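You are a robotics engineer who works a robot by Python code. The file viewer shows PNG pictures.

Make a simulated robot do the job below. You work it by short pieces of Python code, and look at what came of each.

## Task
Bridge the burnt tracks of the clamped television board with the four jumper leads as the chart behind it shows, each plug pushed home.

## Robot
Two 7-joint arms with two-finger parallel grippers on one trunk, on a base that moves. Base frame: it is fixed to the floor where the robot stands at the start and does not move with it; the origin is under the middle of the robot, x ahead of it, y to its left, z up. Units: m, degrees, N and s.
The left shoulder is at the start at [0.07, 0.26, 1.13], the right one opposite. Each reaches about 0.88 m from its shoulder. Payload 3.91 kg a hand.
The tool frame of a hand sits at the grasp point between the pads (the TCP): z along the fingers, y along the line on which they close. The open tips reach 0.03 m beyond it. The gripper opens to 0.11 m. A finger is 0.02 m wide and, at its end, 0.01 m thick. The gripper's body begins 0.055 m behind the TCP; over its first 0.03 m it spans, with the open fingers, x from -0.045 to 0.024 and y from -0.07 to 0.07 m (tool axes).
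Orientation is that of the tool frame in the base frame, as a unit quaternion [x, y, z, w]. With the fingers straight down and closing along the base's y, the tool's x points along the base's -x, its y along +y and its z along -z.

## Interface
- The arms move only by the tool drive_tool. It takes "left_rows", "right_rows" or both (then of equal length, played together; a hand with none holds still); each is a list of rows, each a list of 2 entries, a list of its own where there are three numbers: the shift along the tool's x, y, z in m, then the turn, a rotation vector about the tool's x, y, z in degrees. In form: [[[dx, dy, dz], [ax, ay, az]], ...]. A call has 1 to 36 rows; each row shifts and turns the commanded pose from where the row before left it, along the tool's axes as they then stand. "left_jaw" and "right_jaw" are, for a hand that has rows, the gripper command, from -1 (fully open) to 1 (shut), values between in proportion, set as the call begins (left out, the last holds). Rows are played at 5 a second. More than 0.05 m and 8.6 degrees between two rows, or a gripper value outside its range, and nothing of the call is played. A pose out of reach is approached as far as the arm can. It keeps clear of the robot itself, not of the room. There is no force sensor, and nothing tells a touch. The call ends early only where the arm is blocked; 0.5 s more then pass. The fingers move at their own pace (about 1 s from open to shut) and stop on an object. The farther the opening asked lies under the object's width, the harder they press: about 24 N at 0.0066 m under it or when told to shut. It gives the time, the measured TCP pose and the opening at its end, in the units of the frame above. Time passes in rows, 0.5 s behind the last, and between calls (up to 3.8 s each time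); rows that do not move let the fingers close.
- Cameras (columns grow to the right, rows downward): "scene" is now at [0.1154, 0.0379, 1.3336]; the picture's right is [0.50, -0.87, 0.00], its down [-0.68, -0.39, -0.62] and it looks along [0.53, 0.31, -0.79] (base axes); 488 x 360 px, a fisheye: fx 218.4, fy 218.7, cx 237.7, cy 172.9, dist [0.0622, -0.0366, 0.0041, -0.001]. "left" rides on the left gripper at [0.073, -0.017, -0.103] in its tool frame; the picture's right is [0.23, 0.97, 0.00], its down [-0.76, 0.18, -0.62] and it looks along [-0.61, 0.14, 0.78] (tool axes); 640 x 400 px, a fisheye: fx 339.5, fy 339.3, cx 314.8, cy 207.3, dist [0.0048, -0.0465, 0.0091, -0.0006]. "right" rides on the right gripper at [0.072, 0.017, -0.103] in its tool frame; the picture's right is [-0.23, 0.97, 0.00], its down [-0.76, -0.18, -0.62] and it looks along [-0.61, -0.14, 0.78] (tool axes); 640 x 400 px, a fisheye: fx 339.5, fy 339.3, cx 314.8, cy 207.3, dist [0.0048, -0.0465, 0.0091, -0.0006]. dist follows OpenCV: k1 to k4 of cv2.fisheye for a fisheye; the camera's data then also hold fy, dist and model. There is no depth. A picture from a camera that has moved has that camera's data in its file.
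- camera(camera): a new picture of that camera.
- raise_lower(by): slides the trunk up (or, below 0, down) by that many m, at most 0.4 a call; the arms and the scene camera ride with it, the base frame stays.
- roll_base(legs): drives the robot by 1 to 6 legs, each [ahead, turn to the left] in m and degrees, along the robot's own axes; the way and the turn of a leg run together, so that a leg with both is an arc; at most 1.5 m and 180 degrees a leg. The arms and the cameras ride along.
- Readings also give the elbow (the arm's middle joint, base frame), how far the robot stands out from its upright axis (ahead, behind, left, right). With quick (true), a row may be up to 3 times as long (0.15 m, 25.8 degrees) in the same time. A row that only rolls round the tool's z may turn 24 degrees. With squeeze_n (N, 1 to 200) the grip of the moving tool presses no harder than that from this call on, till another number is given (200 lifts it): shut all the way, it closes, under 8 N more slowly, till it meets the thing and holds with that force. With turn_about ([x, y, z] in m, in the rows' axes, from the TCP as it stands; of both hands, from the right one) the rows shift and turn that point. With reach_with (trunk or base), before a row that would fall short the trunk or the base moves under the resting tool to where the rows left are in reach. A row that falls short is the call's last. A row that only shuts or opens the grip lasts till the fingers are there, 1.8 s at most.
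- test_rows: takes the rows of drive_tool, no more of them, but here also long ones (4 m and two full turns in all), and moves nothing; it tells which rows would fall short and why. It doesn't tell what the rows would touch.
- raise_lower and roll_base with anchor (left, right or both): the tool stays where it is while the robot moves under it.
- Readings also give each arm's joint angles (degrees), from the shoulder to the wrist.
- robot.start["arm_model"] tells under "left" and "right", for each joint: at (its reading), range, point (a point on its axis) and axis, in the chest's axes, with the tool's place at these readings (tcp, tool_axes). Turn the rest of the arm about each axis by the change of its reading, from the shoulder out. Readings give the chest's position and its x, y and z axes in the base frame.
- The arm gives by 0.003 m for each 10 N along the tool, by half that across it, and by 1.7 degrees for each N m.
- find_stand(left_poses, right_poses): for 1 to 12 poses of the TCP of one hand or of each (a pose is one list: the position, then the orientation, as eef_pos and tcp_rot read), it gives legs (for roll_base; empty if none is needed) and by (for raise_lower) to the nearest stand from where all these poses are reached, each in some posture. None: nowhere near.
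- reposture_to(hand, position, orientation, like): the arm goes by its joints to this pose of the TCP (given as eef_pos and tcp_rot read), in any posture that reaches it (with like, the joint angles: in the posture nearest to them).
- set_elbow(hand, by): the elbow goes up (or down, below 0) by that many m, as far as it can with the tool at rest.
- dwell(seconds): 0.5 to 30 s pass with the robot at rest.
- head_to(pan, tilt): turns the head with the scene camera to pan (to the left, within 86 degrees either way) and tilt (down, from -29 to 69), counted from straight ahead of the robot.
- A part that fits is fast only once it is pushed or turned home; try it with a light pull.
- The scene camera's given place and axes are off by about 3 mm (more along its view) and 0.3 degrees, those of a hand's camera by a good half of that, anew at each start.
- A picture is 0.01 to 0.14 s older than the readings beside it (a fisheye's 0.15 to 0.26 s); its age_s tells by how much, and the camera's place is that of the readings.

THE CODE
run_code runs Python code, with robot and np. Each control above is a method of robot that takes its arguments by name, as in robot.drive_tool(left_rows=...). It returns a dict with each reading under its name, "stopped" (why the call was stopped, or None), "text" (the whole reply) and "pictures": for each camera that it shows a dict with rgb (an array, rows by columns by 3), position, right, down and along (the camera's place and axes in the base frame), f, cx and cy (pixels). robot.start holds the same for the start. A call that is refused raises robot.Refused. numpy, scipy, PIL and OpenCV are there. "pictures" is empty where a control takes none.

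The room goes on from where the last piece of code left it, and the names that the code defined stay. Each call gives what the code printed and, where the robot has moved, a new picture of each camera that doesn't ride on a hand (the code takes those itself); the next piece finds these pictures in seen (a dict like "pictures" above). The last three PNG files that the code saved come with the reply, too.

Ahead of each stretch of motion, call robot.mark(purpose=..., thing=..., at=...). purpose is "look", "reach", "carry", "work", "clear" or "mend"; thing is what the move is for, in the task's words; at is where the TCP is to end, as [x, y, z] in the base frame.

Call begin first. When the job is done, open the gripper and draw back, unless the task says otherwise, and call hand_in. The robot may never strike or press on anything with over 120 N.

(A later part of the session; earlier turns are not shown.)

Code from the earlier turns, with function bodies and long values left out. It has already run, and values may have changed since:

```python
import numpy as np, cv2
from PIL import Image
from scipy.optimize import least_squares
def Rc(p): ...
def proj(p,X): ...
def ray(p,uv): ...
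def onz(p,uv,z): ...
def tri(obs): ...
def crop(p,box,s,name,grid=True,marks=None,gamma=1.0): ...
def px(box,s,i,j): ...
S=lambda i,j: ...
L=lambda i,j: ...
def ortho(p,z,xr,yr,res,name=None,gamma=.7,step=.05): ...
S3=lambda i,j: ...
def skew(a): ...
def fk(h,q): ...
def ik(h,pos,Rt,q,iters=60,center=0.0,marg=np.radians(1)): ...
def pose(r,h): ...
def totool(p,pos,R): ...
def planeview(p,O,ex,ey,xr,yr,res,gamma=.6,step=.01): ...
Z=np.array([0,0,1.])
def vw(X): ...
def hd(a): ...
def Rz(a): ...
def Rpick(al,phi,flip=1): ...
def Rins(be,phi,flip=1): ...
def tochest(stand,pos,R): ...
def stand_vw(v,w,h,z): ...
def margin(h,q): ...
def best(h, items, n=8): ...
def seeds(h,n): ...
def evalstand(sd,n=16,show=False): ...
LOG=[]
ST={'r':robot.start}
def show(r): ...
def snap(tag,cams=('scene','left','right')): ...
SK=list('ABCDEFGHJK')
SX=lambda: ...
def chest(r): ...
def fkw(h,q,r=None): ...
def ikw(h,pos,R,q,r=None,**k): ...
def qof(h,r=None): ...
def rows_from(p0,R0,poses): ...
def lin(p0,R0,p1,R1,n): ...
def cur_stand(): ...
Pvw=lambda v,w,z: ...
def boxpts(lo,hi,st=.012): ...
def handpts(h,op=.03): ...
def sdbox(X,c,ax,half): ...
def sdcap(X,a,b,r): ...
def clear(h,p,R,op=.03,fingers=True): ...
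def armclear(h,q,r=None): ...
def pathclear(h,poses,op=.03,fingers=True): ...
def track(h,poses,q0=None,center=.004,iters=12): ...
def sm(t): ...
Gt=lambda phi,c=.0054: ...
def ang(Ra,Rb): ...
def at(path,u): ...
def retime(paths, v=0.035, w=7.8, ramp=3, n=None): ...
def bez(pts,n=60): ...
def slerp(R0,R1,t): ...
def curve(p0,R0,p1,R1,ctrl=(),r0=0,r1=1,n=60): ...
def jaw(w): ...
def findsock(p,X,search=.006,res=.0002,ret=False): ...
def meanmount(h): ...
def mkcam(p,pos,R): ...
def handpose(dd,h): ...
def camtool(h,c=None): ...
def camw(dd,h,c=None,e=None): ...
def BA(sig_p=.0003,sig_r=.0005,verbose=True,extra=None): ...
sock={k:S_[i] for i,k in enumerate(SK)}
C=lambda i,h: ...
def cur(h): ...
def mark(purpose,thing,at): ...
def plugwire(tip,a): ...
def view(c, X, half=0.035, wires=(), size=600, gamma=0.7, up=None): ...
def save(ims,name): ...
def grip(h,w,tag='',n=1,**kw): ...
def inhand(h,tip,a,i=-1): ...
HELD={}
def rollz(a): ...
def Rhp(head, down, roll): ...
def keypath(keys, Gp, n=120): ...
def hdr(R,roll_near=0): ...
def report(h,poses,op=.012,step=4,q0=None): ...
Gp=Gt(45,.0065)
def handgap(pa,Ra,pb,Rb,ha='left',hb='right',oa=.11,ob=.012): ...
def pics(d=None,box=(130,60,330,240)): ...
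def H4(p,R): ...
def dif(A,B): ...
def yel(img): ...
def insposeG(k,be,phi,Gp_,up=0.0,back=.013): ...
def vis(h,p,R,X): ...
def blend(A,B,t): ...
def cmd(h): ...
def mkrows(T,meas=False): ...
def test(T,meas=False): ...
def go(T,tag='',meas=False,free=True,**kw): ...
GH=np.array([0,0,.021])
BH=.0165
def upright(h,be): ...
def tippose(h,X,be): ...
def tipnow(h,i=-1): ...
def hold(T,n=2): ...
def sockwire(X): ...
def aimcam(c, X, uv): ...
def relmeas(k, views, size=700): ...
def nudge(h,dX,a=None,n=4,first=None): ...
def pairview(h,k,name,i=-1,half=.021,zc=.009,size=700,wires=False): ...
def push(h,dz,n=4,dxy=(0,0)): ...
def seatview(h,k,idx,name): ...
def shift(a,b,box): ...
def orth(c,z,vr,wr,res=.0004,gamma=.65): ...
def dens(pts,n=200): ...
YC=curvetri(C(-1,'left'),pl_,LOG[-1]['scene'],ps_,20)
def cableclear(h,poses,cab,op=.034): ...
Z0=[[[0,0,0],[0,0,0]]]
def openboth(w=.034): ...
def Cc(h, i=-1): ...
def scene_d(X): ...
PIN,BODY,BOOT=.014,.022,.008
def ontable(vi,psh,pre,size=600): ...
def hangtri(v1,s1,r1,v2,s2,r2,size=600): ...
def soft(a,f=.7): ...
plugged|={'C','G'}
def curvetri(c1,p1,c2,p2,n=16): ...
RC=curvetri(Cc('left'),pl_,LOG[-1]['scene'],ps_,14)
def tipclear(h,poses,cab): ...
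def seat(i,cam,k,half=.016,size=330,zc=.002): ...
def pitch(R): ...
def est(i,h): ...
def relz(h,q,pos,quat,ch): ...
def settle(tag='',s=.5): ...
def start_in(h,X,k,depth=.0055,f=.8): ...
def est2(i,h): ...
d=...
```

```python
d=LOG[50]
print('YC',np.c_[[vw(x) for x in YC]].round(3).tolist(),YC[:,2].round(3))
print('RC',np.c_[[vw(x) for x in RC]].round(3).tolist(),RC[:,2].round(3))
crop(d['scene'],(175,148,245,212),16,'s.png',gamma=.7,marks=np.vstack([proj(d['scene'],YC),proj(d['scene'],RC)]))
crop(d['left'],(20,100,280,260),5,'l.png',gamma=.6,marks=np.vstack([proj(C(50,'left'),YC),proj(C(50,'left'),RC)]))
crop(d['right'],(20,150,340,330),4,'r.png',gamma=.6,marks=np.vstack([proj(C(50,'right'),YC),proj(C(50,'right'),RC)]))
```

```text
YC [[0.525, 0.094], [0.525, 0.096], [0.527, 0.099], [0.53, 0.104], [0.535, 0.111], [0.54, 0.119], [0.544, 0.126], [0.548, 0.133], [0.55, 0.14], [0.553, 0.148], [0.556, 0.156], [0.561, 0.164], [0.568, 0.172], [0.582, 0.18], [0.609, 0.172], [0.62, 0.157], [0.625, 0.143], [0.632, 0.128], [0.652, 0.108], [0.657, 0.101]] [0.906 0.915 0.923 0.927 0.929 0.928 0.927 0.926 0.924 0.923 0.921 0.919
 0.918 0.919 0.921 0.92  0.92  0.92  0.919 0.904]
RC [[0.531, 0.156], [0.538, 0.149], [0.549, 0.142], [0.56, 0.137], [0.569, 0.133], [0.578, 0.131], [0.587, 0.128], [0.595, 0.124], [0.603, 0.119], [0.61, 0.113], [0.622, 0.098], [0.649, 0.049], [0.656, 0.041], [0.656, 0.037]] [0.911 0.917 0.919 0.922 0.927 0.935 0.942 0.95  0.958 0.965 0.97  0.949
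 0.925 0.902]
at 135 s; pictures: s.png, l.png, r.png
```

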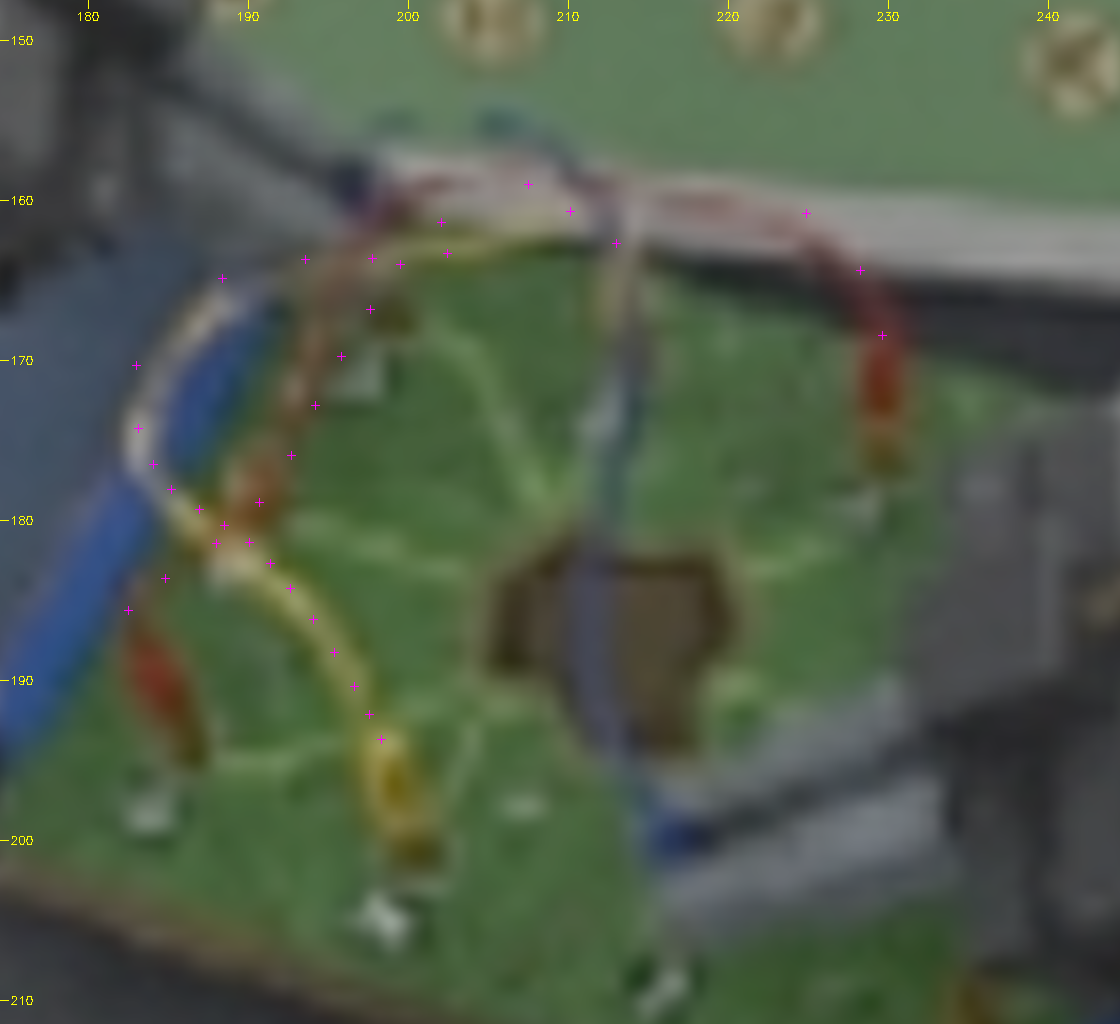

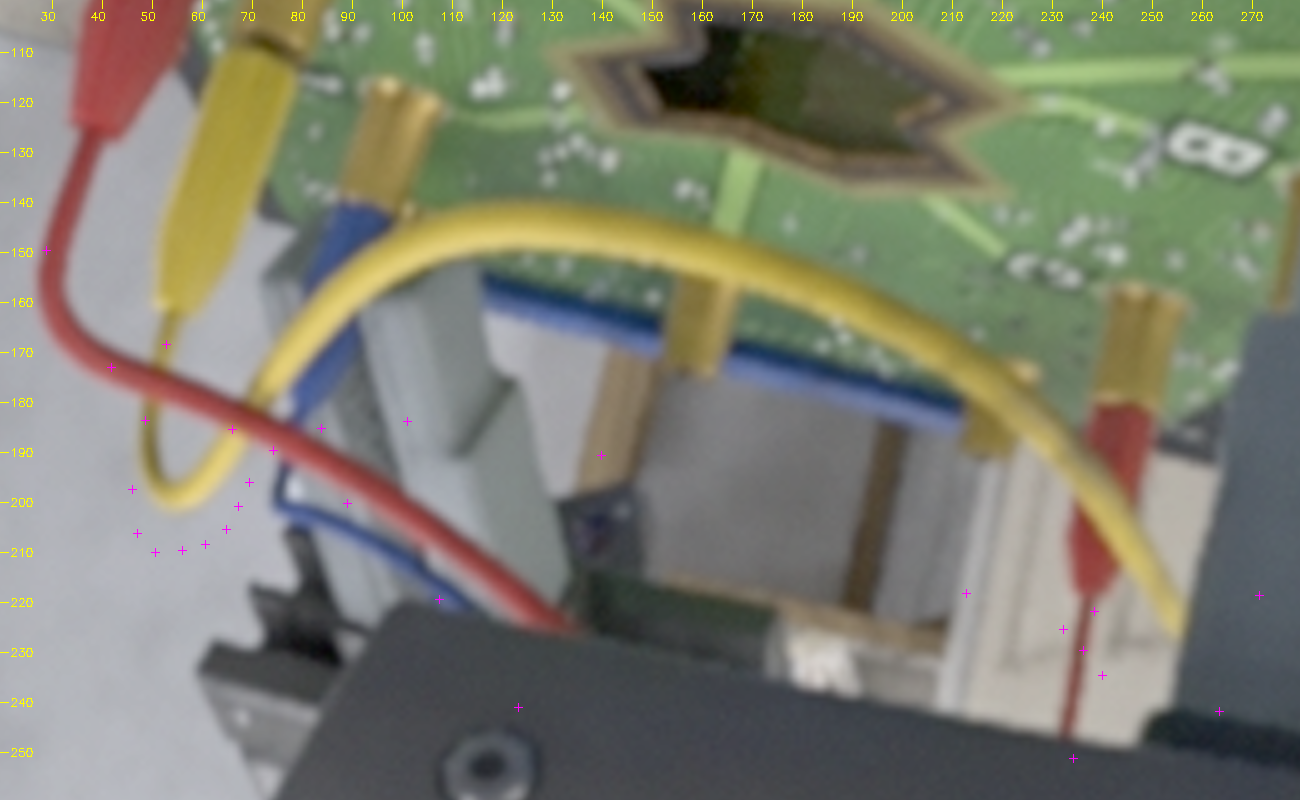

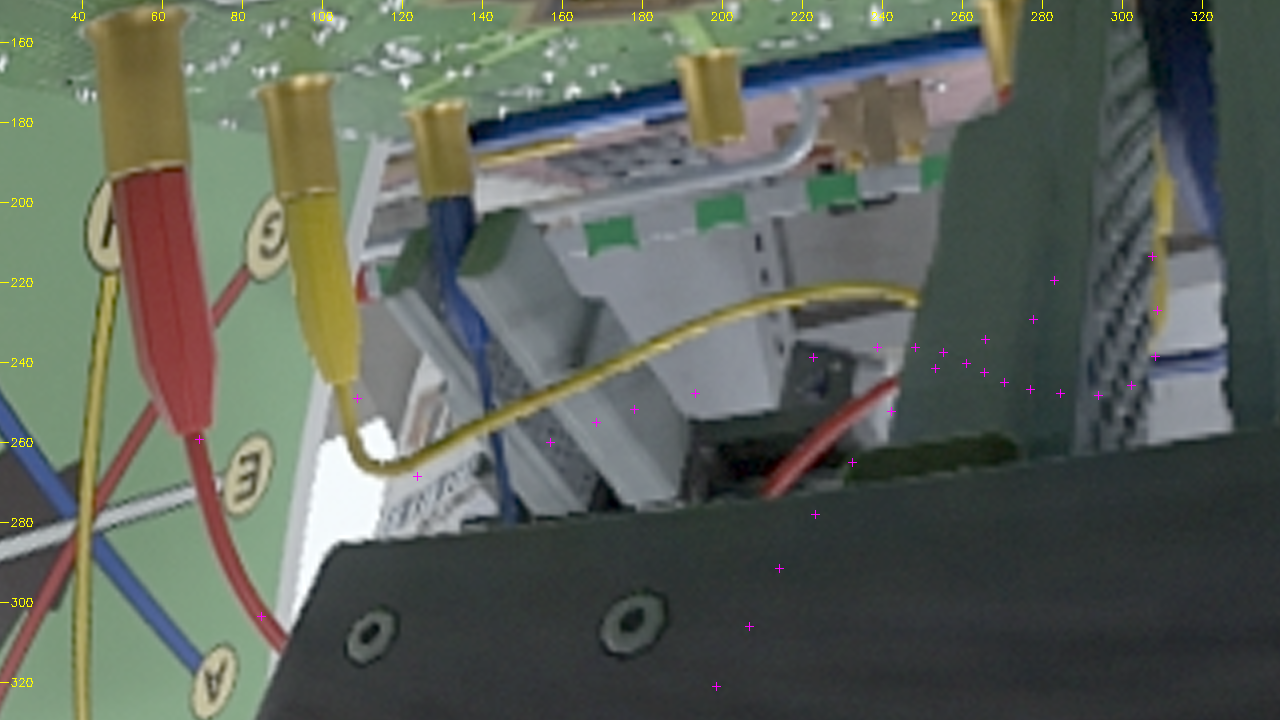

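```python
from scipy.interpolate import CubicSpline
def fitcable(k1,k2,obs,init,L=None,n=9,top=.031,wl=.004):
    P0,P1=sock[k1]+top*Z,sock[k2]+top*Z
    def crv(x,m=120):
        Q=np.vstack([P0,x.reshape(-1,3),P1]); s=np.r_[0,np.cumsum(np.linalg.norm(np.diff(Q,axis=0),axis=1))]
        return CubicSpline(s,Q,bc_type=((1,Z),(1,-Z)))(np.linspace(0,s[-1],m))
    def seg(P_,q):
        a=P_[:-1];b=P_[1:]-a; t=np.clip(((q[:,None]-a)*b).sum(2)/((b*b).sum(1)+1e-12),0,1); return np.linalg.norm(q[:,None]-a-t[...,None]*b,axis=2).min(1)
    def res(x):
        X=crv(x); o=[seg(proj(c,X),np.array(p,float))/sg for c,p,sg in obs]
        Q=np.vstack([P0,x.reshape(-1,3),P1]); dl=np.linalg.norm(np.diff(Q,axis=0),axis=1); o.append((dl-dl.mean())/.003)
        o.append((np.diff(X[::4],2,axis=0)/.002).ravel())
        if L: o.append([(np.linalg.norm(np.diff(X,axis=0),axis=1).sum()-L)/wl])
        return np.concatenate(o)
    I=dens(np.vstack([P0,init,P1]),n+2)[1:-1]
    s=least_squares(res,I.ravel(),x_scale=.01,max_nfev=60); X=crv(s.x,40)
    print(k1,k2,'len',np.linalg.norm(np.diff(X,axis=0),axis=1).sum().round(3),'cost',round(s.cost,1)); print([(*vw(x).tolist(),round(float(x[2]),3)) for x in X[::3]]); return X
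cs,cl,cr=LOG[50]['scene'],C(50,'left'),C(50,'right')
YC2=fitcable('H','B',[(cl,[(53,163),(50,180),(50,195),(55,199),(62,194),(72,178),(85,160),(100,148),(125,143),(160,149),(200,166),(230,192),(255,222)],1.5),
 (cs,[(196.5,190),(194,186.5),(190,183),(186,180),(183.5,176),(183.8,172),(186.5,167.5),(191,164.7),(196,163.5),(203,162.8),(210,162)],.7),
 (cr,[(107,259),(113,266),(122,265),(140,256),(170,243),(200,229),(225,223),(248,224)],1.5)],YC[2:-1]-.005*Z,n=10)
RC2=fitcable('G','C',[(cl,[(33,140),(30,155),(35,168),(50,176),(70,184),(100,202),(130,224),(235,235),(233,245)],1.5),
 (cs,[(189,181),(191.5,177),(193.5,171),(195,165),(198,160.5),(203,158.8),(210,158.8),(218,160),(225,162.5),(229,167)],.7),
 (cr,[(70,272),(76,291),(88,310),(212,272),(225,259),(243,246)],1.5)],RC[1:-1],n=9)
Lc=np.linalg.norm(np.diff(YC2,axis=0),axis=1).sum()
BC=fitcable('J','A',[(cl,[(78,186),(76,200),(85,203),(100,212),(113,221)],1.5),
 (cs,[(213.5,194),(211.5,188),(211.8,182),(213,175),(214,168),(212.5,160),(209,156),(205,155),(199,155)],.7),
 (cr,[(141,245),(143,262),(147,279),(310,240),(325,238)],1.5)],np.array([Pvw(.545,.045,.92),Pvw(.59,.07,.94),Pvw(.63,.11,.95),Pvw(.65,.15,.935)]),L=Lc,n=9,wl=.01)
crop(cs,(175,148,245,212),16,'s.png',gamma=.7,marks=np.vstack([proj(cs,x) for x in (YC2,RC2,BC)]))
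```

```text
H B len 0.252 cost 27.2
[(0.524, 0.094, 0.902), (0.529, 0.103, 0.918), (0.538, 0.119, 0.924), (0.546, 0.136, 0.921), (0.554, 0.152, 0.914), (0.563, 0.167, 0.907), (0.577, 0.179, 0.905), (0.596, 0.181, 0.906), (0.612, 0.172, 0.91), (0.624, 0.157, 0.912), (0.634, 0.14, 0.913), (0.647, 0.126, 0.916), (0.66, 0.113, 0.916), (0.658, 0.101, 0.902)]
G C len 0.246 cost 26.9
[(0.53, 0.154, 0.902), (0.534, 0.145, 0.916), (0.553, 0.14, 0.918), (0.571, 0.138, 0.923), (0.587, 0.138, 0.932), (0.603, 0.138, 0.943), (0.618, 0.131, 0.952), (0.629, 0.117, 0.954), (0.637, 0.1, 0.952), (0.644, 0.082, 0.949), (0.648, 0.066, 0.943), (0.654, 0.049, 0.934), (0.656, 0.038, 0.921), (0.655, 0.036, 0.902)]
J A len 0.245 cost 19.0
[(0.531, 0.033, 0.902), (0.533, 0.044, 0.916), (0.547, 0.056, 0.918), (0.563, 0.063, 0.923), (0.58, 0.066, 0.931), (0.597, 0.07, 0.937), (0.614, 0.074, 0.943), (0.63, 0.083, 0.95), (0.641, 0.097, 0.953), (0.647, 0.115, 0.953), (0.648, 0.133, 0.948), (0.649, 0.147, 0.936), (0.65, 0.157, 0.92), (0.649, 0.161, 0.902)]
at 135 s; pictures: s.png
```

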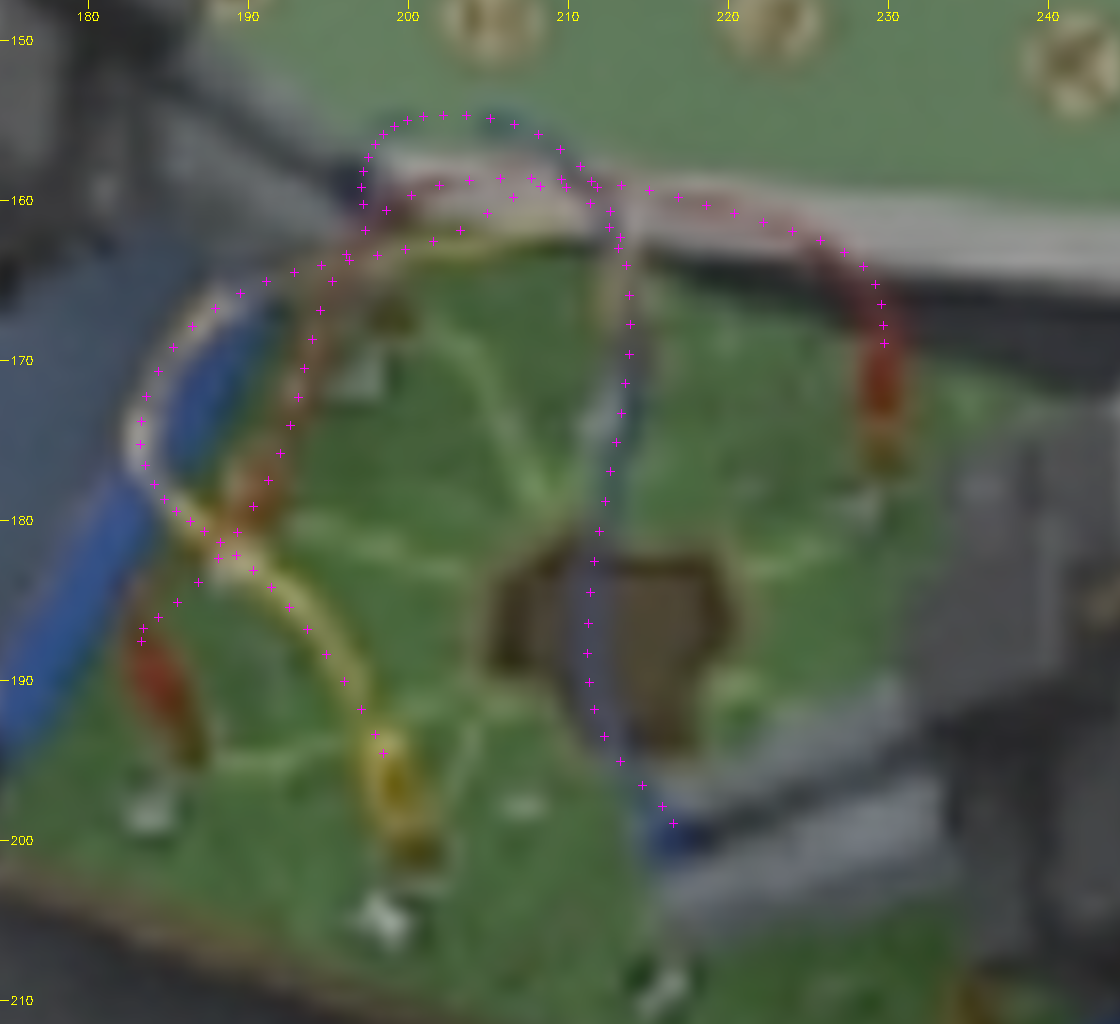

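```python
plugged|={'A','J'}
from scipy.spatial import cKDTree
def cabgap(h,p,R,op,cabs):
    X=np.vstack(handpts(h,op))@R.T+p; return round(float(cKDTree(X).query(np.vstack([dens(c,80) for c in cabs]))[0].min()),3)
def graspat(k,be,phi,bh=BH): R=Rins(be+22.3,phi); return sock[k]+bh*Z-R@GH,R
def clear_ex(h,p,R,op,k):
    b,f=handpts(h,op); X=np.vstack([b,f])@R.T+p; d=scene_d(X)
    d['sock']=np.min([sdcap(X,sock[j]-.018*Z,sock[j]+(.03 if j in plugged else -.004)*Z,.006) for j in SK if j!=k],0)
    return {a:round(float(v.min()),3) for a,v in d.items() if a in('board','chart','sock','rods','table')}
st=cur_stand()
for h,k,bes in [('left','B',range(-160,-89,10)),('right','B',range(100,171,10)),('left','H',range(-70,31,15)),('right','H',range(20,91,10))]:
    items=[(be,phi) for be in bes for phi in (30,40,50)]
    m,q=best(h,[(st,*graspat(k,be,phi)) for be,phi in items])
    print(h,k)
    for (be,phi),mm,qq in zip(items,m,q):
        p,R=graspat(k,be,phi); c=clear_ex(h,p,R,.026,k)
        if mm>5 and min(c.values())>0.002: print('  ',be,phi,'m %.0f'%mm,qq.round(0),'cab',[cabgap(h,p,R,.026,[x]) for x in (YC2,RC2,BC)],c['board'],c['chart'],c['sock'])
```

```text
left B
   -90 50 m 12 [  76.   -8. -135.   27.  -25.   64.   41.] cab [0.002, 0.008, 0.003] 0.014 0.053 0.022
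right B
   100 40 m 50 [ 60.  27. -90.  82. -24.  -4.  61.] cab [0.013, 0.0, 0.025] 0.014 0.065 0.014
   100 50 m 47 [ 64.  24. -90.  81. -36.  -9.  67.] cab [0.013, 0.001, 0.019] 0.014 0.07 0.024
   110 40 m 48 [ 63.  25. -92.  75. -28.   8.  55.] cab [0.013, 0.002, 0.031] 0.014 0.054 0.012
   110 50 m 45 [ 67.  22. -94.  75. -37.   2.  59.] cab [0.012, 0.002, 0.024] 0.014 0.06 0.021
   120 30 m 46 [ 61.  23. -93.  63. -25.  30.  45.] cab [0.013, 0.004, 0.043] 0.013 0.034 0.003
   120 40 m 45 [ 66.  22. -96.  67. -31.  21.  48.] cab [0.013, 0.002, 0.035] 0.014 0.044 0.011
   120 50 m 42 [ 70.  19. -96.  68. -40.  13.  50.] cab [0.012, 0.001, 0.027] 0.014 0.051 0.019
   130 30 m 40 [  66.   17. -101.   51.  -28.   45.   40.] cab [0.013, 0.013, 0.041] 0.014 0.007 0.01
   130 40 m 40 [  69.   17. -101.   56.  -35.   34.   40.] cab [0.013, 0.01, 0.039] 0.014 0.031 0.014
   130 50 m 38 [  73.   15. -103.   60.  -41.   25.   43.] cab [0.012, 0.006, 0.03] 0.014 0.043 0.018
   140 40 m 32 [  73.    9. -112.   44.  -34.   50.   35.] cab [0.013, 0.016, 0.038] 0.014 0.004 0.019
   140 50 m 32 [  76.    9. -112.   50.  -40.   39.   37.] cab [0.011, 0.012, 0.032] 0.014 0.028 0.021
   150 50 m 24 [  77.    1. -123.   38.  -40.   54.   29.] cab [0.01, 0.018, 0.034] 0.014 0.007 0.024
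left H
   -70 40 m 49 [ 65.  30. -98.  87. -35.  18.  42.] cab [0.002, 0.003, 0.041] 0.014 0.189 0.009
   -70 50 m 44 [  70.   27. -101.   90.  -40.    9.   47.] cab [0.002, 0.003, 0.043] 0.014 0.193 0.017
   -55 30 m 52 [ 49.  36. -82.  92. -29.  11.  42.] cab [0.013, 0.009, 0.041] 0.014 0.199 0.005
   -55 40 m 48 [ 56.  35. -88.  96. -33.   2.  49.] cab [0.009, 0.009, 0.042] 0.014 0.2 0.008
   -55 50 m 46 [ 65.  31. -97.  98. -37.  -5.  58.] cab [0.004, 0.009, 0.043] 0.014 0.201 0.014
   -40 30 m 43 [ 31.  35. -61. 101. -32.  -8.  41.] cab [0.013, 0.017, 0.037] 0.014 0.201 0.016
   -40 40 m 40 [ 44.  36. -74. 104. -33. -16.  53.] cab [0.013, 0.017, 0.039] 0.014 0.202 0.016
   -40 50 m 39 [ 57.  33. -87. 105. -38. -21.  67.] cab [0.01, 0.017, 0.04] 0.014 0.201 0.017
   -25 30 m 36 [ 18.  31. -49. 108. -26. -24.  38.] cab [0.013, 0.024, 0.034] 0.014 0.205 0.023
   -25 40 m 34 [ 28.  32. -58. 110. -34. -34.  52.] cab [0.013, 0.022, 0.035] 0.014 0.203 0.023
   -25 50 m 34 [ 47.  32. -77. 110. -40. -37.  74.] cab [0.011, 0.022, 0.035] 0.014 0.202 0.023
   -10 30 m 32 [  3.  20. -36. 112. -17. -38.  25.] cab [0.013, 0.029, 0.032] 0.014 0.208 0.028
   -10 40 m 31 [  8.  18. -34. 113. -32. -52.  36.] cab [0.013, 0.027, 0.033] 0.014 0.206 0.027
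   -10 50 m 32 [ 30.  26. -56. 112. -48. -56.  74.] cab [0.012, 0.025, 0.031] 0.014 0.205 0.027
   5 30 m 32 [ 22.  27. -80. 112.  37. -48.  24.] cab [0.013, 0.034, 0.031] 0.014 0.212 0.03
   5 40 m 29 [ 42.  29. -96. 115.  22. -64.  54.] cab [0.013, 0.033, 0.028] 0.014 0.211 0.03
   5 50 m 30 [ 50.  26. -86. 114. -40. -66. 107.] cab [0.013, 0.03, 0.025] 0.014 0.21 0.03
   20 30 m 31 [  2.   8. -58. 110.  51. -44.  -8.] cab [0.013, 0.035, 0.024] 0.014 0.213 0.026
   20 40 m 26 [  4.   4. -55. 111.  58. -58. -18.] cab [0.013, 0.036, 0.022] 0.014 0.211 0.026
   20 50 m 32 [ 33.  19. -66. 112. -44. -83. 103.] cab [0.013, 0.036, 0.02] 0.014 0.21 0.026
right H
   20 30 m 7 [  48.   -3. -100.   90.  -31. -108.  138.] cab [0.013, 0.035, 0.024] 0.014 0.213 0.026
   20 40 m 11 [  46.    0.  -95.   94.  -12. -104.  115.] cab [0.013, 0.036, 0.022] 0.014 0.211 0.026
   20 50 m 13 [  39.    1.  -82.   96.   -8. -102.   99.] cab [0.013, 0.036, 0.02] 0.014 0.21 0.026
   30 40 m 18 [  51.    4. -106.   99.    6.  -97.  102.] cab [0.013, 0.036, 0.019] 0.014 0.208 0.023
   30 50 m 19 [ 37.   4. -76.  99. -24. -96. 102.] cab [0.013, 0.037, 0.017] 0.014 0.207 0.023
   40 40 m 26 [  53.    7. -102.  103.  -17.  -89.  114.] cab [0.013, 0.037, 0.015] 0.014 0.206 0.018
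   40 50 m 26 [ 38.   9. -84. 103.   2. -89.  76.] cab [0.013, 0.038, 0.015] 0.014 0.205 0.019
   50 30 m 27 [ 12.   4. -72. 101.  56. -46.  -3.] cab [0.013, 0.04, 0.011] 0.014 0.205 0.011
   50 40 m 33 [  52.   10. -113.  105.   36.  -80.   65.] cab [0.013, 0.04, 0.011] 0.014 0.204 0.012
   50 50 m 33 [ 36.  11. -74. 105. -27. -82.  88.] cab [0.013, 0.041, 0.011] 0.014 0.203 0.016
   60 30 m 36 [ 19.  13. -77. 105.  41. -49.  14.] cab [0.013, 0.043, 0.006] 0.014 0.203 0.003
   60 40 m 37 [ 38.  16. -93. 107.  26. -68.  46.] cab [0.013, 0.043, 0.005] 0.014 0.202 0.009
   60 50 m 36 [ 47.  13. -82. 105. -46. -70. 108.] cab [0.013, 0.044, 0.006] 0.014 0.201 0.016
   70 40 m 36 [ 42.  21. -90. 108.   3. -59.  61.] cab [0.013, 0.046, 0.002] 0.014 0.202 0.01
   70 50 m 38 [ 45.  16. -79. 106. -40. -62.  92.] cab [0.013, 0.047, 0.001] 0.014 0.201 0.018
   80 40 m 37 [ 23.  18. -58. 107. -21. -51.  44.] cab [0.013, 0.046, 0.001] 0.014 0.2 0.012
   80 50 m 39 [ 38.  17. -66. 105. -45. -56.  76.] cab [0.013, 0.048, 0.001] 0.014 0.201 0.021
   90 40 m 39 [ 33.  22. -66. 105. -29. -40.  53.] cab [0.013, 0.044, 0.003] 0.014 0.198 0.014
   90 50 m 40 [ 53.  21. -85. 104. -38. -41.  80.] cab [0.013, 0.045, 0.001] 0.014 0.2 0.023
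at 135 s; pictures: none, as the robot has not moved
```

```python
def key(t,p,R,G,roll): a,b_,c=hdr(R,roll); return (t,p+R@G,a,b_,c)
def fullcheck(T,op,skip={},cabs=None):
    cabs=cabs or (YC2,RC2,BC)
    for h,P_ in T.items():
        qs,es=track(h,P_); cs_=[clear_ex(h,p,R,op[h],skip.get(h,('-','-'))[int(i>len(P_)/2)]) for i,(p,R) in enumerate(P_)]
        print(h,'n',len(P_),'err',es.max().round(4),'margin',margin(h,qs).min().round(1),'q',np.degrees(qs[-1]).round(0),{k:min(c[k] for c in cs_) for k in cs_[0]},armclear(h,qs))
        print('   cab',[cabgap(h,p,R,op[h],cabs) for p,R in P_]); print('   chart',[c['chart'] for c in cs_])
    if len(T)==2: print('gap',min(handgap(*a,*b_,oa=op['left'],ob=op['right']) for a,b_ in zip(T['left'],T['right'])))
pH,RH_=graspat('H',-35,45,BH+.0018); pB,RB_=graspat('B',136,45)
pl,Rl=cmd('left'); pr,Rr=cmd('right'); print(dif(H4(pl,Rl),H4(*cur('left'))),dif(H4(pr,Rr),H4(*cur('right'))))
kl=[key(0,pl,Rl,GH,-180),key(1,pl-.035*Rl[:,2]+.004*Z,Rl,GH,-180),(2,Pvw(.60,.20,.955),-65+22.3,48,-180),(3.2,Pvw(.515,.155,.955),-42+22.3,46,-180),key(4.4,pH-.035*RH_[:,2],RH_,GH,-180)]
kr=[key(0,pr,Rr,GH,180),key(1,pr-.035*Rr[:,2]+.004*Z,Rr,GH,180),(2,Pvw(.60,-.01,.945),118+22.3,40,180),(3,Pvw(.68,.025,.965),126+22.3,47,180),(3.7,Pvw(.692,.06,.945),133+22.3,46,180),key(4.4,pB-.035*RB_[:,2],RB_,GH,180)]
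T=retime({'left':keypath(kl,GH),'right':keypath(kr,GH)},v=.024,w=7,ramp=3)
fullcheck(T,{'left':.026,'right':.026},{'left':'AH','right':'JB'})
print('H from right',vis('right',pB,RB_,sock['H']),'B from left',vis('left',pH,RH_,sock['B']))
print(test(T))
```

```text
(array([-0.89,  0.45,  2.22]), array([ 0.03,  0.02, -0.01])) (array([-1.09, -0.09,  1.19]), array([ 0.4 ,  0.08, -0.16]))
left n 16 err 0.0 margin 30.0 q [ 57.  40. -91. 113. -29. -23.  68.] {'table': 0.077, 'board': 0.017, 'chart': 0.069, 'rods': 0.078, 'sock': 0.02} {'table': 0.191, 'board': 0.15, 'chart': 0.122, 'wall': 0.337, 'rods': 0.161, 'sock': 0.134}
   cab [0.002, 0.006, 0.006, 0.012, 0.028, 0.038, 0.04, 0.04, 0.037, 0.034, 0.035, 0.028, 0.018, 0.012, 0.012, 0.012]
   chart [0.069, 0.071, 0.081, 0.098, 0.116, 0.134, 0.149, 0.167, 0.186, 0.205, 0.222, 0.23, 0.233, 0.23, 0.228, 0.227]
right n 16 err 0.0 margin 35.4 q [  77.   16. -111.   57.  -35.   40.   41.] {'table': 0.062, 'board': 0.01, 'chart': 0.026, 'rods': 0.172, 'sock': 0.022} {'table': 0.144, 'board': 0.097, 'chart': 0.031, 'wall': 0.123, 'rods': 0.303, 'sock': 0.113}
   cab [0.016, 0.013, 0.024, 0.037, 0.052, 0.055, 0.043, 0.034, 0.036, 0.04, 0.033, 0.02, 0.015, 0.017, 0.012, 0.011]
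   chart [0.174, 0.178, 0.179, 0.172, 0.161, 0.148, 0.132, 0.114, 0.096, 0.079, 0.065, 0.047, 0.033, 0.027, 0.026, 0.026]
gap 0.128
H from right [[465. 147.]] B from left [[398. 194.]]
every row is in reach
at 135 s; pictures: scene
```

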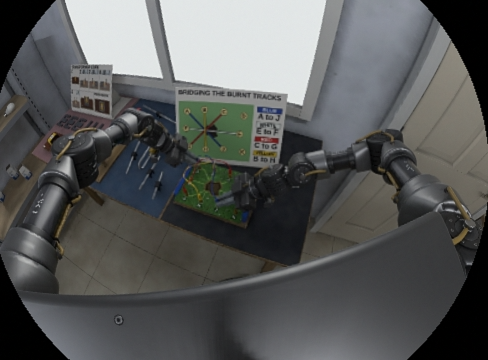

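```python
mark('clear','blue lead plugs in A and J',pl-.035*Rl[:,2])
openboth(.025)
mark('mend','yellow lead: plug H that did not catch, and plug B',T['left'][-1][0])
go(hold(T,2),'y re pre')
VW=[]
save([view(Cc('left'),sock['H']+.012*Z,.03,plugwire(sock['H']-(PIN-.0018)*Z,-Z),size=600,gamma=.55),view(Cc('right'),sock['B']+.012*Z,.03,plugwire(sock['B']-PIN*Z,-Z),size=600,gamma=.55)],'a.png')
Image.fromarray(LOG[-1]['right']['rgb']).resize((1280,800),Image.LANCZOS).save('r.png'); Image.fromarray(LOG[-1]['left']['rgb']).resize((1280,800),Image.LANCZOS).save('l.png')
```

```text
t 135.5 stopped None base [0.206, -0.1239, 54.7] chest [0.2064, -0.1246, 1.3275]
  left [0.5306, 0.4064, 0.9047] [0.38, 0.858, -0.139, 0.316] 0.0244 [74.3, 7.6, -107.0, 42.6, -44.7, 38.4, 33.3]
  right [0.4973, 0.2151, 0.8941] [0.821, -0.334, -0.427, -0.181] 0.0251 [59.8, 35.3, -106.2, 102.9, -9.0, -4.9, 54.4]
t 139.3 stopped None base [0.206, -0.1239, 54.7] chest [0.2075, -0.1246, 1.3286]
  left [0.4102, 0.2945, 0.9265] [0.102, 0.918, -0.042, 0.381] 0.0244 [57.7, 39.9, -91.7, 112.9, -27.5, -23.3, 68.1]
  right [0.6062, 0.3294, 0.9256] [0.907, -0.176, -0.375, -0.074] 0.0251 [78.1, 15.6, -114.3, 57.4, -31.1, 40.5, 44.1]
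LOG 51
   left to aim [-0.64  0.45 -1.01] [-0.04 -0.08  0.04] to cmd [-0.64  0.45 -1.01] [-0.04 -0.08  0.04]
   right to aim [ 0.83  0.87 -2.37] [ 0.18 -0.28 -0.2 ] to cmd [ 0.83  0.87 -2.37] [ 0.18 -0.28 -0.2 ]
at 139 s; pictures: scene, a.png, r.png, l.png
```

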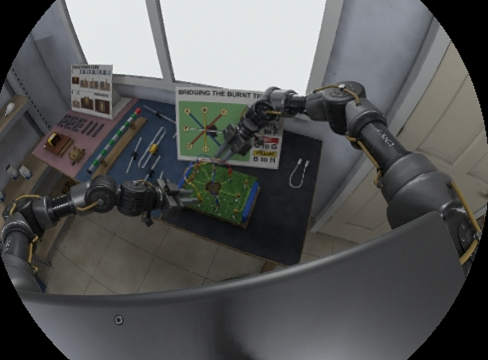

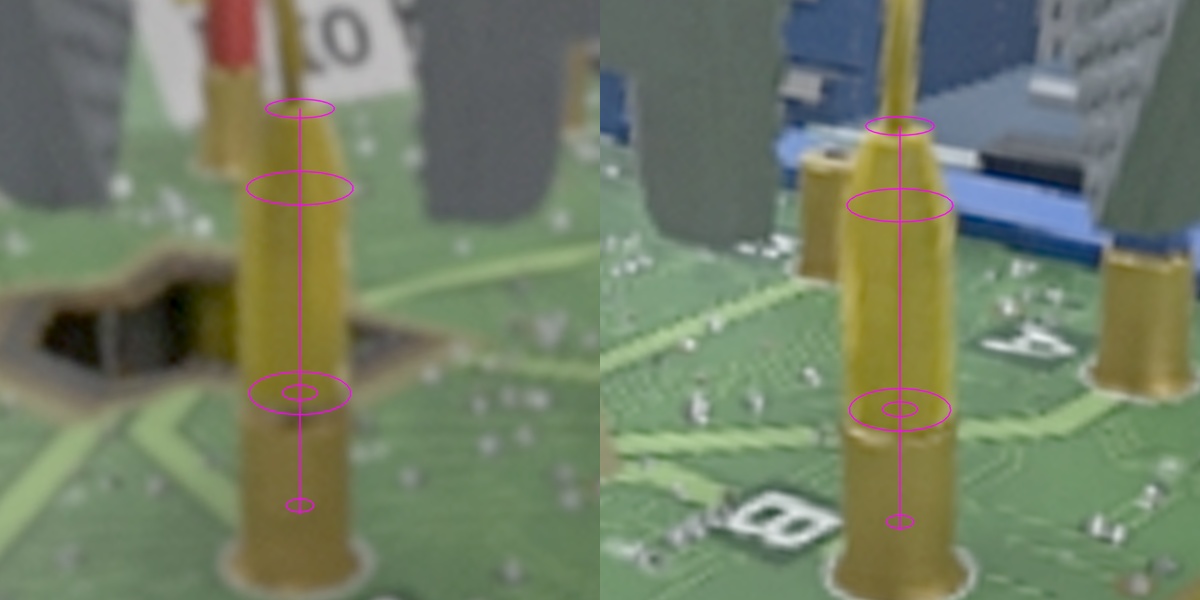

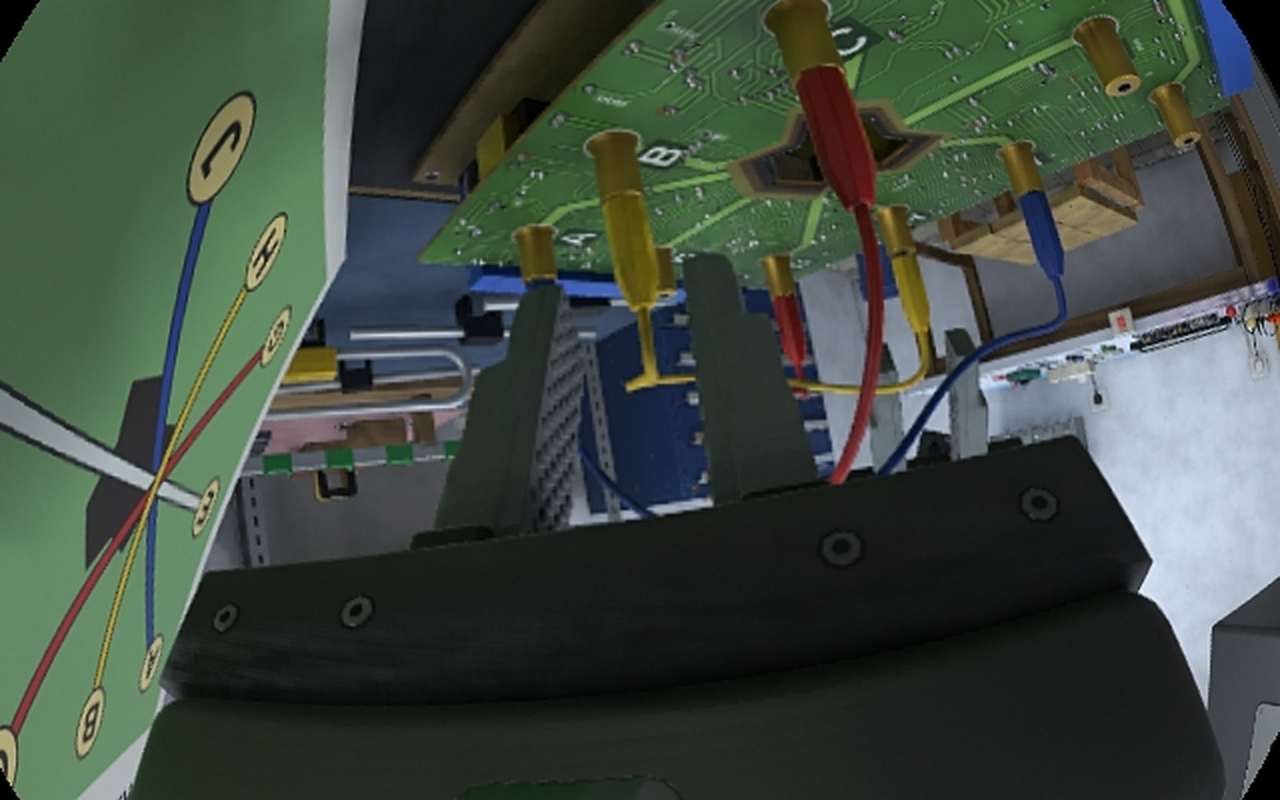

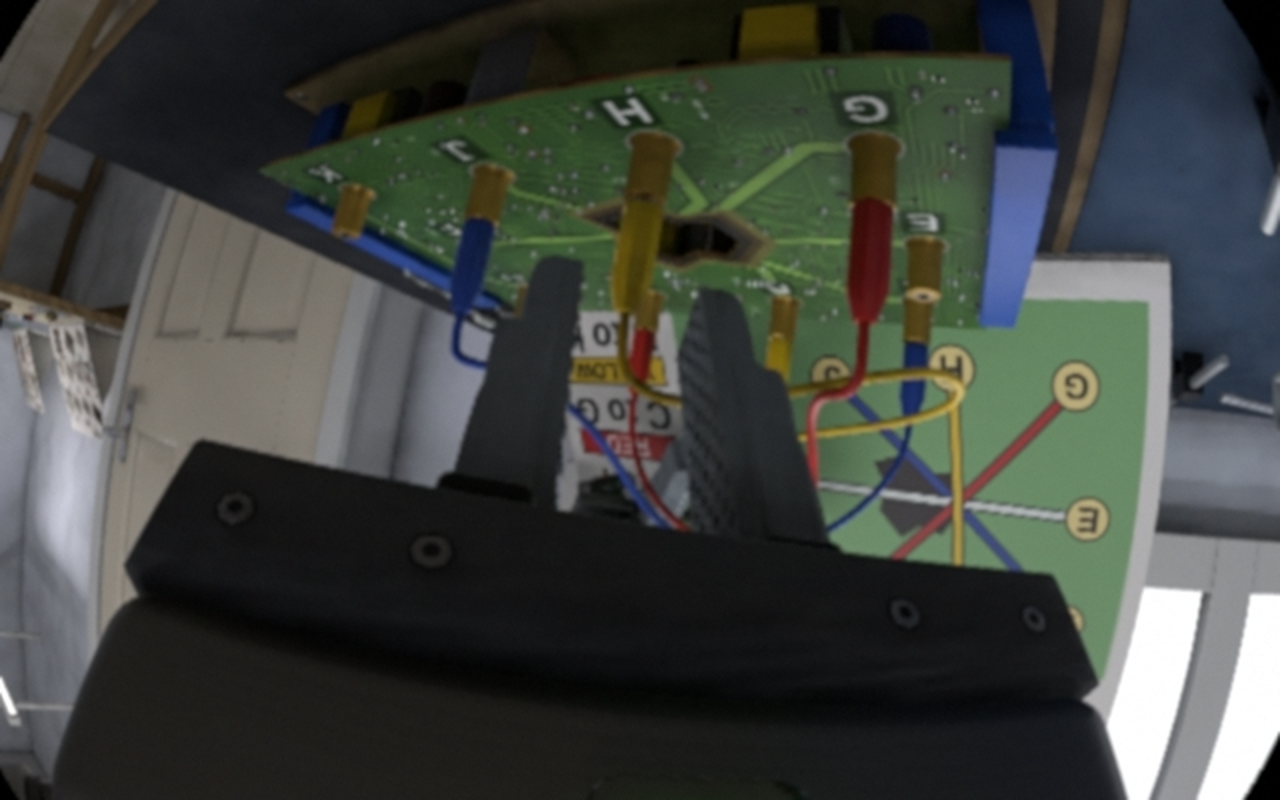

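```python
pH2=pH+.0005*hd(-35+22.3+90)
T=retime({'left':curve(*cmd('left'),pH2,RH_),'right':curve(*cmd('right'),pB,RB_)},n=4,ramp=1.5)
mark('mend','yellow lead plugs H and B',pH2)
go(hold(T,2),'y re at')
VW=[]
save([view(Cc('left'),sock['H']+.012*Z,.03,plugwire(sock['H']-(PIN-.0018)*Z,-Z),size=600,gamma=.55),view(Cc('right'),sock['B']+.012*Z,.03,plugwire(sock['B']-PIN*Z,-Z),size=600,gamma=.55)],'a.png')
save([view(C(-1,'right'),sock['H']+.012*Z,.03,size=600,gamma=.55),view(C(-1,'left'),sock['B']+.012*Z,.03,size=600,gamma=.55)],'b.png')
print(est2(-1,'left'),est2(-1,'right'))
```

```text
t 140.8 stopped None base [0.206, -0.1239, 54.7] chest [0.2077, -0.1245, 1.3286]
  left [0.4361, 0.2912, 0.902] [0.102, 0.918, -0.042, 0.381] 0.0244 [55.6, 35.2, -91.8, 106.6, -25.7, -22.7, 65.5]
  right [0.5836, 0.3385, 0.9034] [0.907, -0.176, -0.375, -0.074] 0.0251 [75.3, 12.1, -114.0, 54.3, -30.1, 39.2, 44.1]
LOG 52
   left to aim [ 1.12 -0.08 -1.33] [-0.02 -0.1   0.05] to cmd [ 1.12 -0.08 -1.33] [-0.02 -0.1   0.05]
   right to aim [-1.25  0.54 -0.14] [ 0.14 -0.28 -0.22] to cmd [-1.25  0.54 -0.14] [ 0.14 -0.28 -0.22]
p 44.90 (44.90 44.92 44.88) z 902.5 (902.5 902.0 903.1) p 45.12 (45.20 45.05 45.11) z 903.1 (901.9 903.4 904.0)
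at 141 s; pictures: scene, a.png, b.png
```

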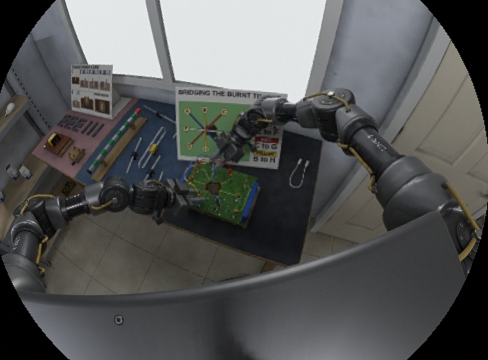

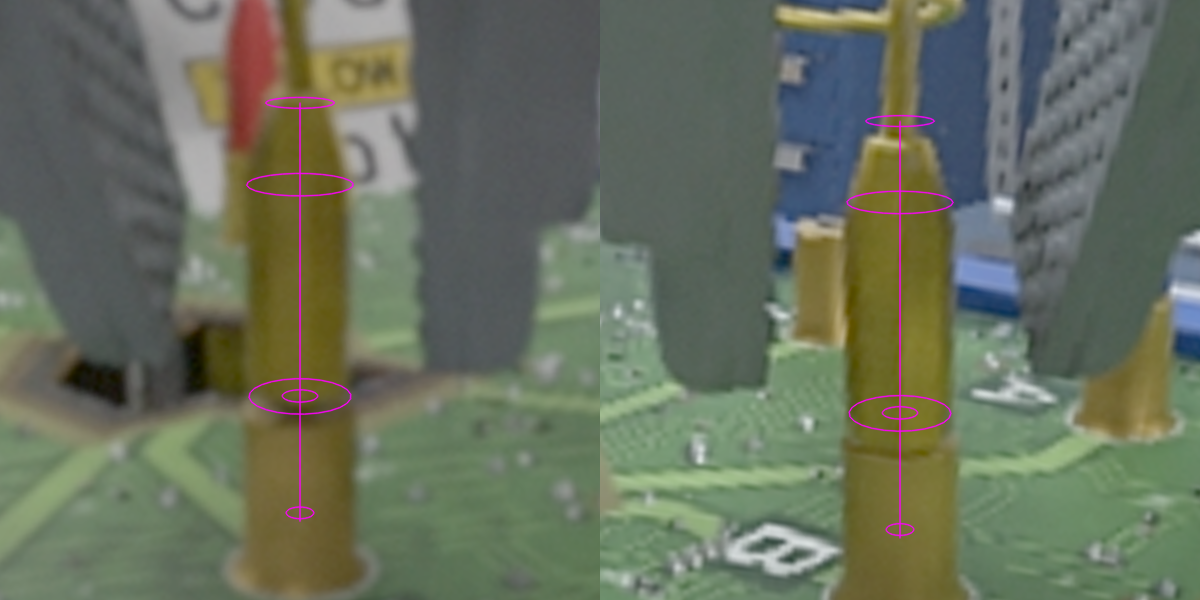

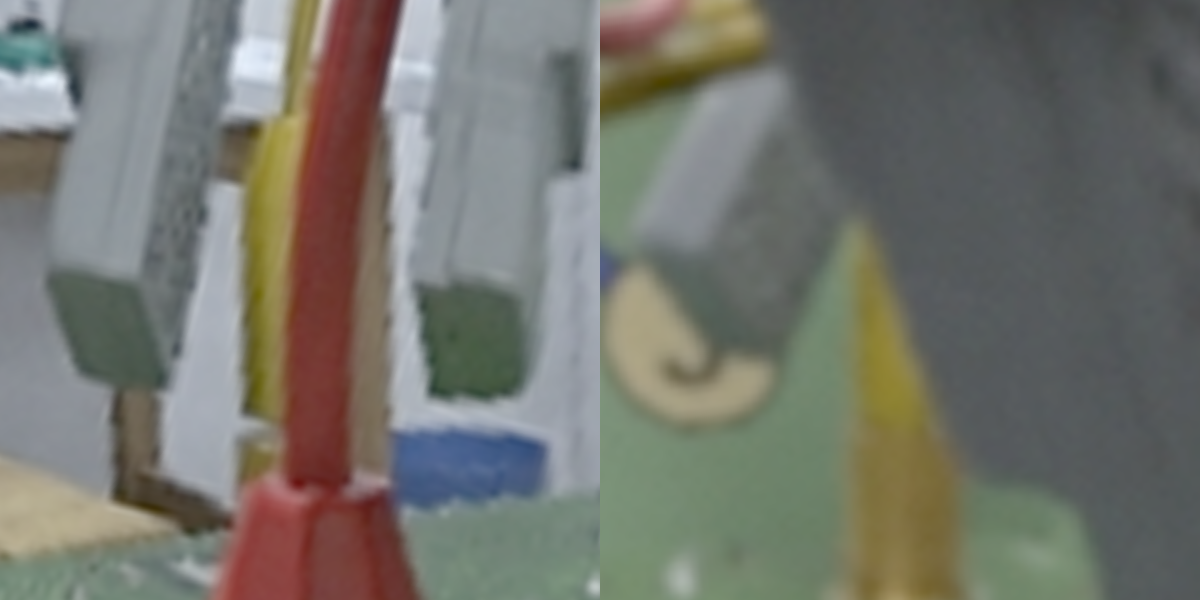

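```python
r=robot.drive_tool(left_rows=Z0*2,right_rows=Z0*2,left_jaw=1,right_jaw=1); ST['r']=r; show(r); snap('y re closed'); i0=len(LOG)-1
print(est2(-1,'left'),est2(-1,'right'))
HELD['left']=(RH_.T@(sock['H']+(.0018-PIN)*Z-cmd('left')[0])*[1,0,1],RH_.T@-Z); HELD['right']=(RB_.T@(sock['B']-PIN*Z-cmd('right')[0])*[1,0,1],RB_.T@-Z); print(HELD)
mark('work','light pull on yellow plugs H and B',cmd('left')[0]+.003*Z)
go(hold({h:push(h,-.003,2) for h in ('left','right')},3),'y re pull',meas=True)
print(est2(-1,'left'),est2(-1,'right'))
VW=[]
Image.fromarray(np.vstack([np.hstack([view(C(i,h),sock[k]+.003*Z,.014,size=400,gamma=.5) for i in (i0-1,i0,i0+1)]) for h,k in (('left','H'),('right','B'))])).save('a.png')
```

```text
t 141.5 stopped None base [0.206, -0.1239, 54.7] chest [0.2076, -0.1248, 1.3286]
  left [0.4361, 0.2908, 0.902] [0.101, 0.918, -0.042, 0.382] 0.0092 [55.6, 35.2, -91.8, 106.6, -25.7, -22.6, 65.6]
  right [0.5833, 0.3385, 0.9032] [0.906, -0.176, -0.378, -0.07] 0.0095 [75.2, 11.8, -114.1, 53.5, -30.3, 40.1, 44.2]
p 44.84 (44.86 44.81 44.84) z 902.6 (902.6 902.0 903.2) p 44.83 (44.84 44.77 44.88) z 903.2 (902.7 903.2 903.8)
{'right': (array([0.02182585, 0.        , 0.04224688]), array([7.07106781e-01, 2.77555756e-17, 7.07106781e-01])), 'left': (array([ 0.02151953, -0.        ,  0.04204964]), array([0.70710678, 0.        , 0.70710678]))}
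t 142.6 stopped None base [0.206, -0.1239, 54.7] chest [0.2094, -0.1237, 1.3277]
  left [0.4365, 0.2893, 0.9035] [0.103, 0.919, -0.045, 0.379] 0.0092 [55.9, 35.2, -91.7, 106.9, -26.3, -22.7, 66.1]
  right [0.5833, 0.3385, 0.9033] [0.907, -0.176, -0.377, -0.069] 0.0095 [75.2, 12.1, -113.9, 54.1, -30.4, 39.6, 44.3]
LOG 54
   left to aim [ 1.23  1.2  -0.87] [-0.21  0.14 -0.1 ] to cmd [ 2.11  0.87 -1.74] [-0.3   0.05 -0.09]
   right to aim [-0.03 -0.09 -3.03] [-0.07  0.02 -0.07] to cmd [-1.06  1.35 -2.32] [-0.35  0.37 -0.17]
p 45.06 (44.96 45.15 45.06) z 904.0 (904.7 903.5 903.9) p 44.91 (44.85 44.94 44.93) z 902.7 (902.7 903.3 902.2)
at 143 s; pictures: scene, a.png
```

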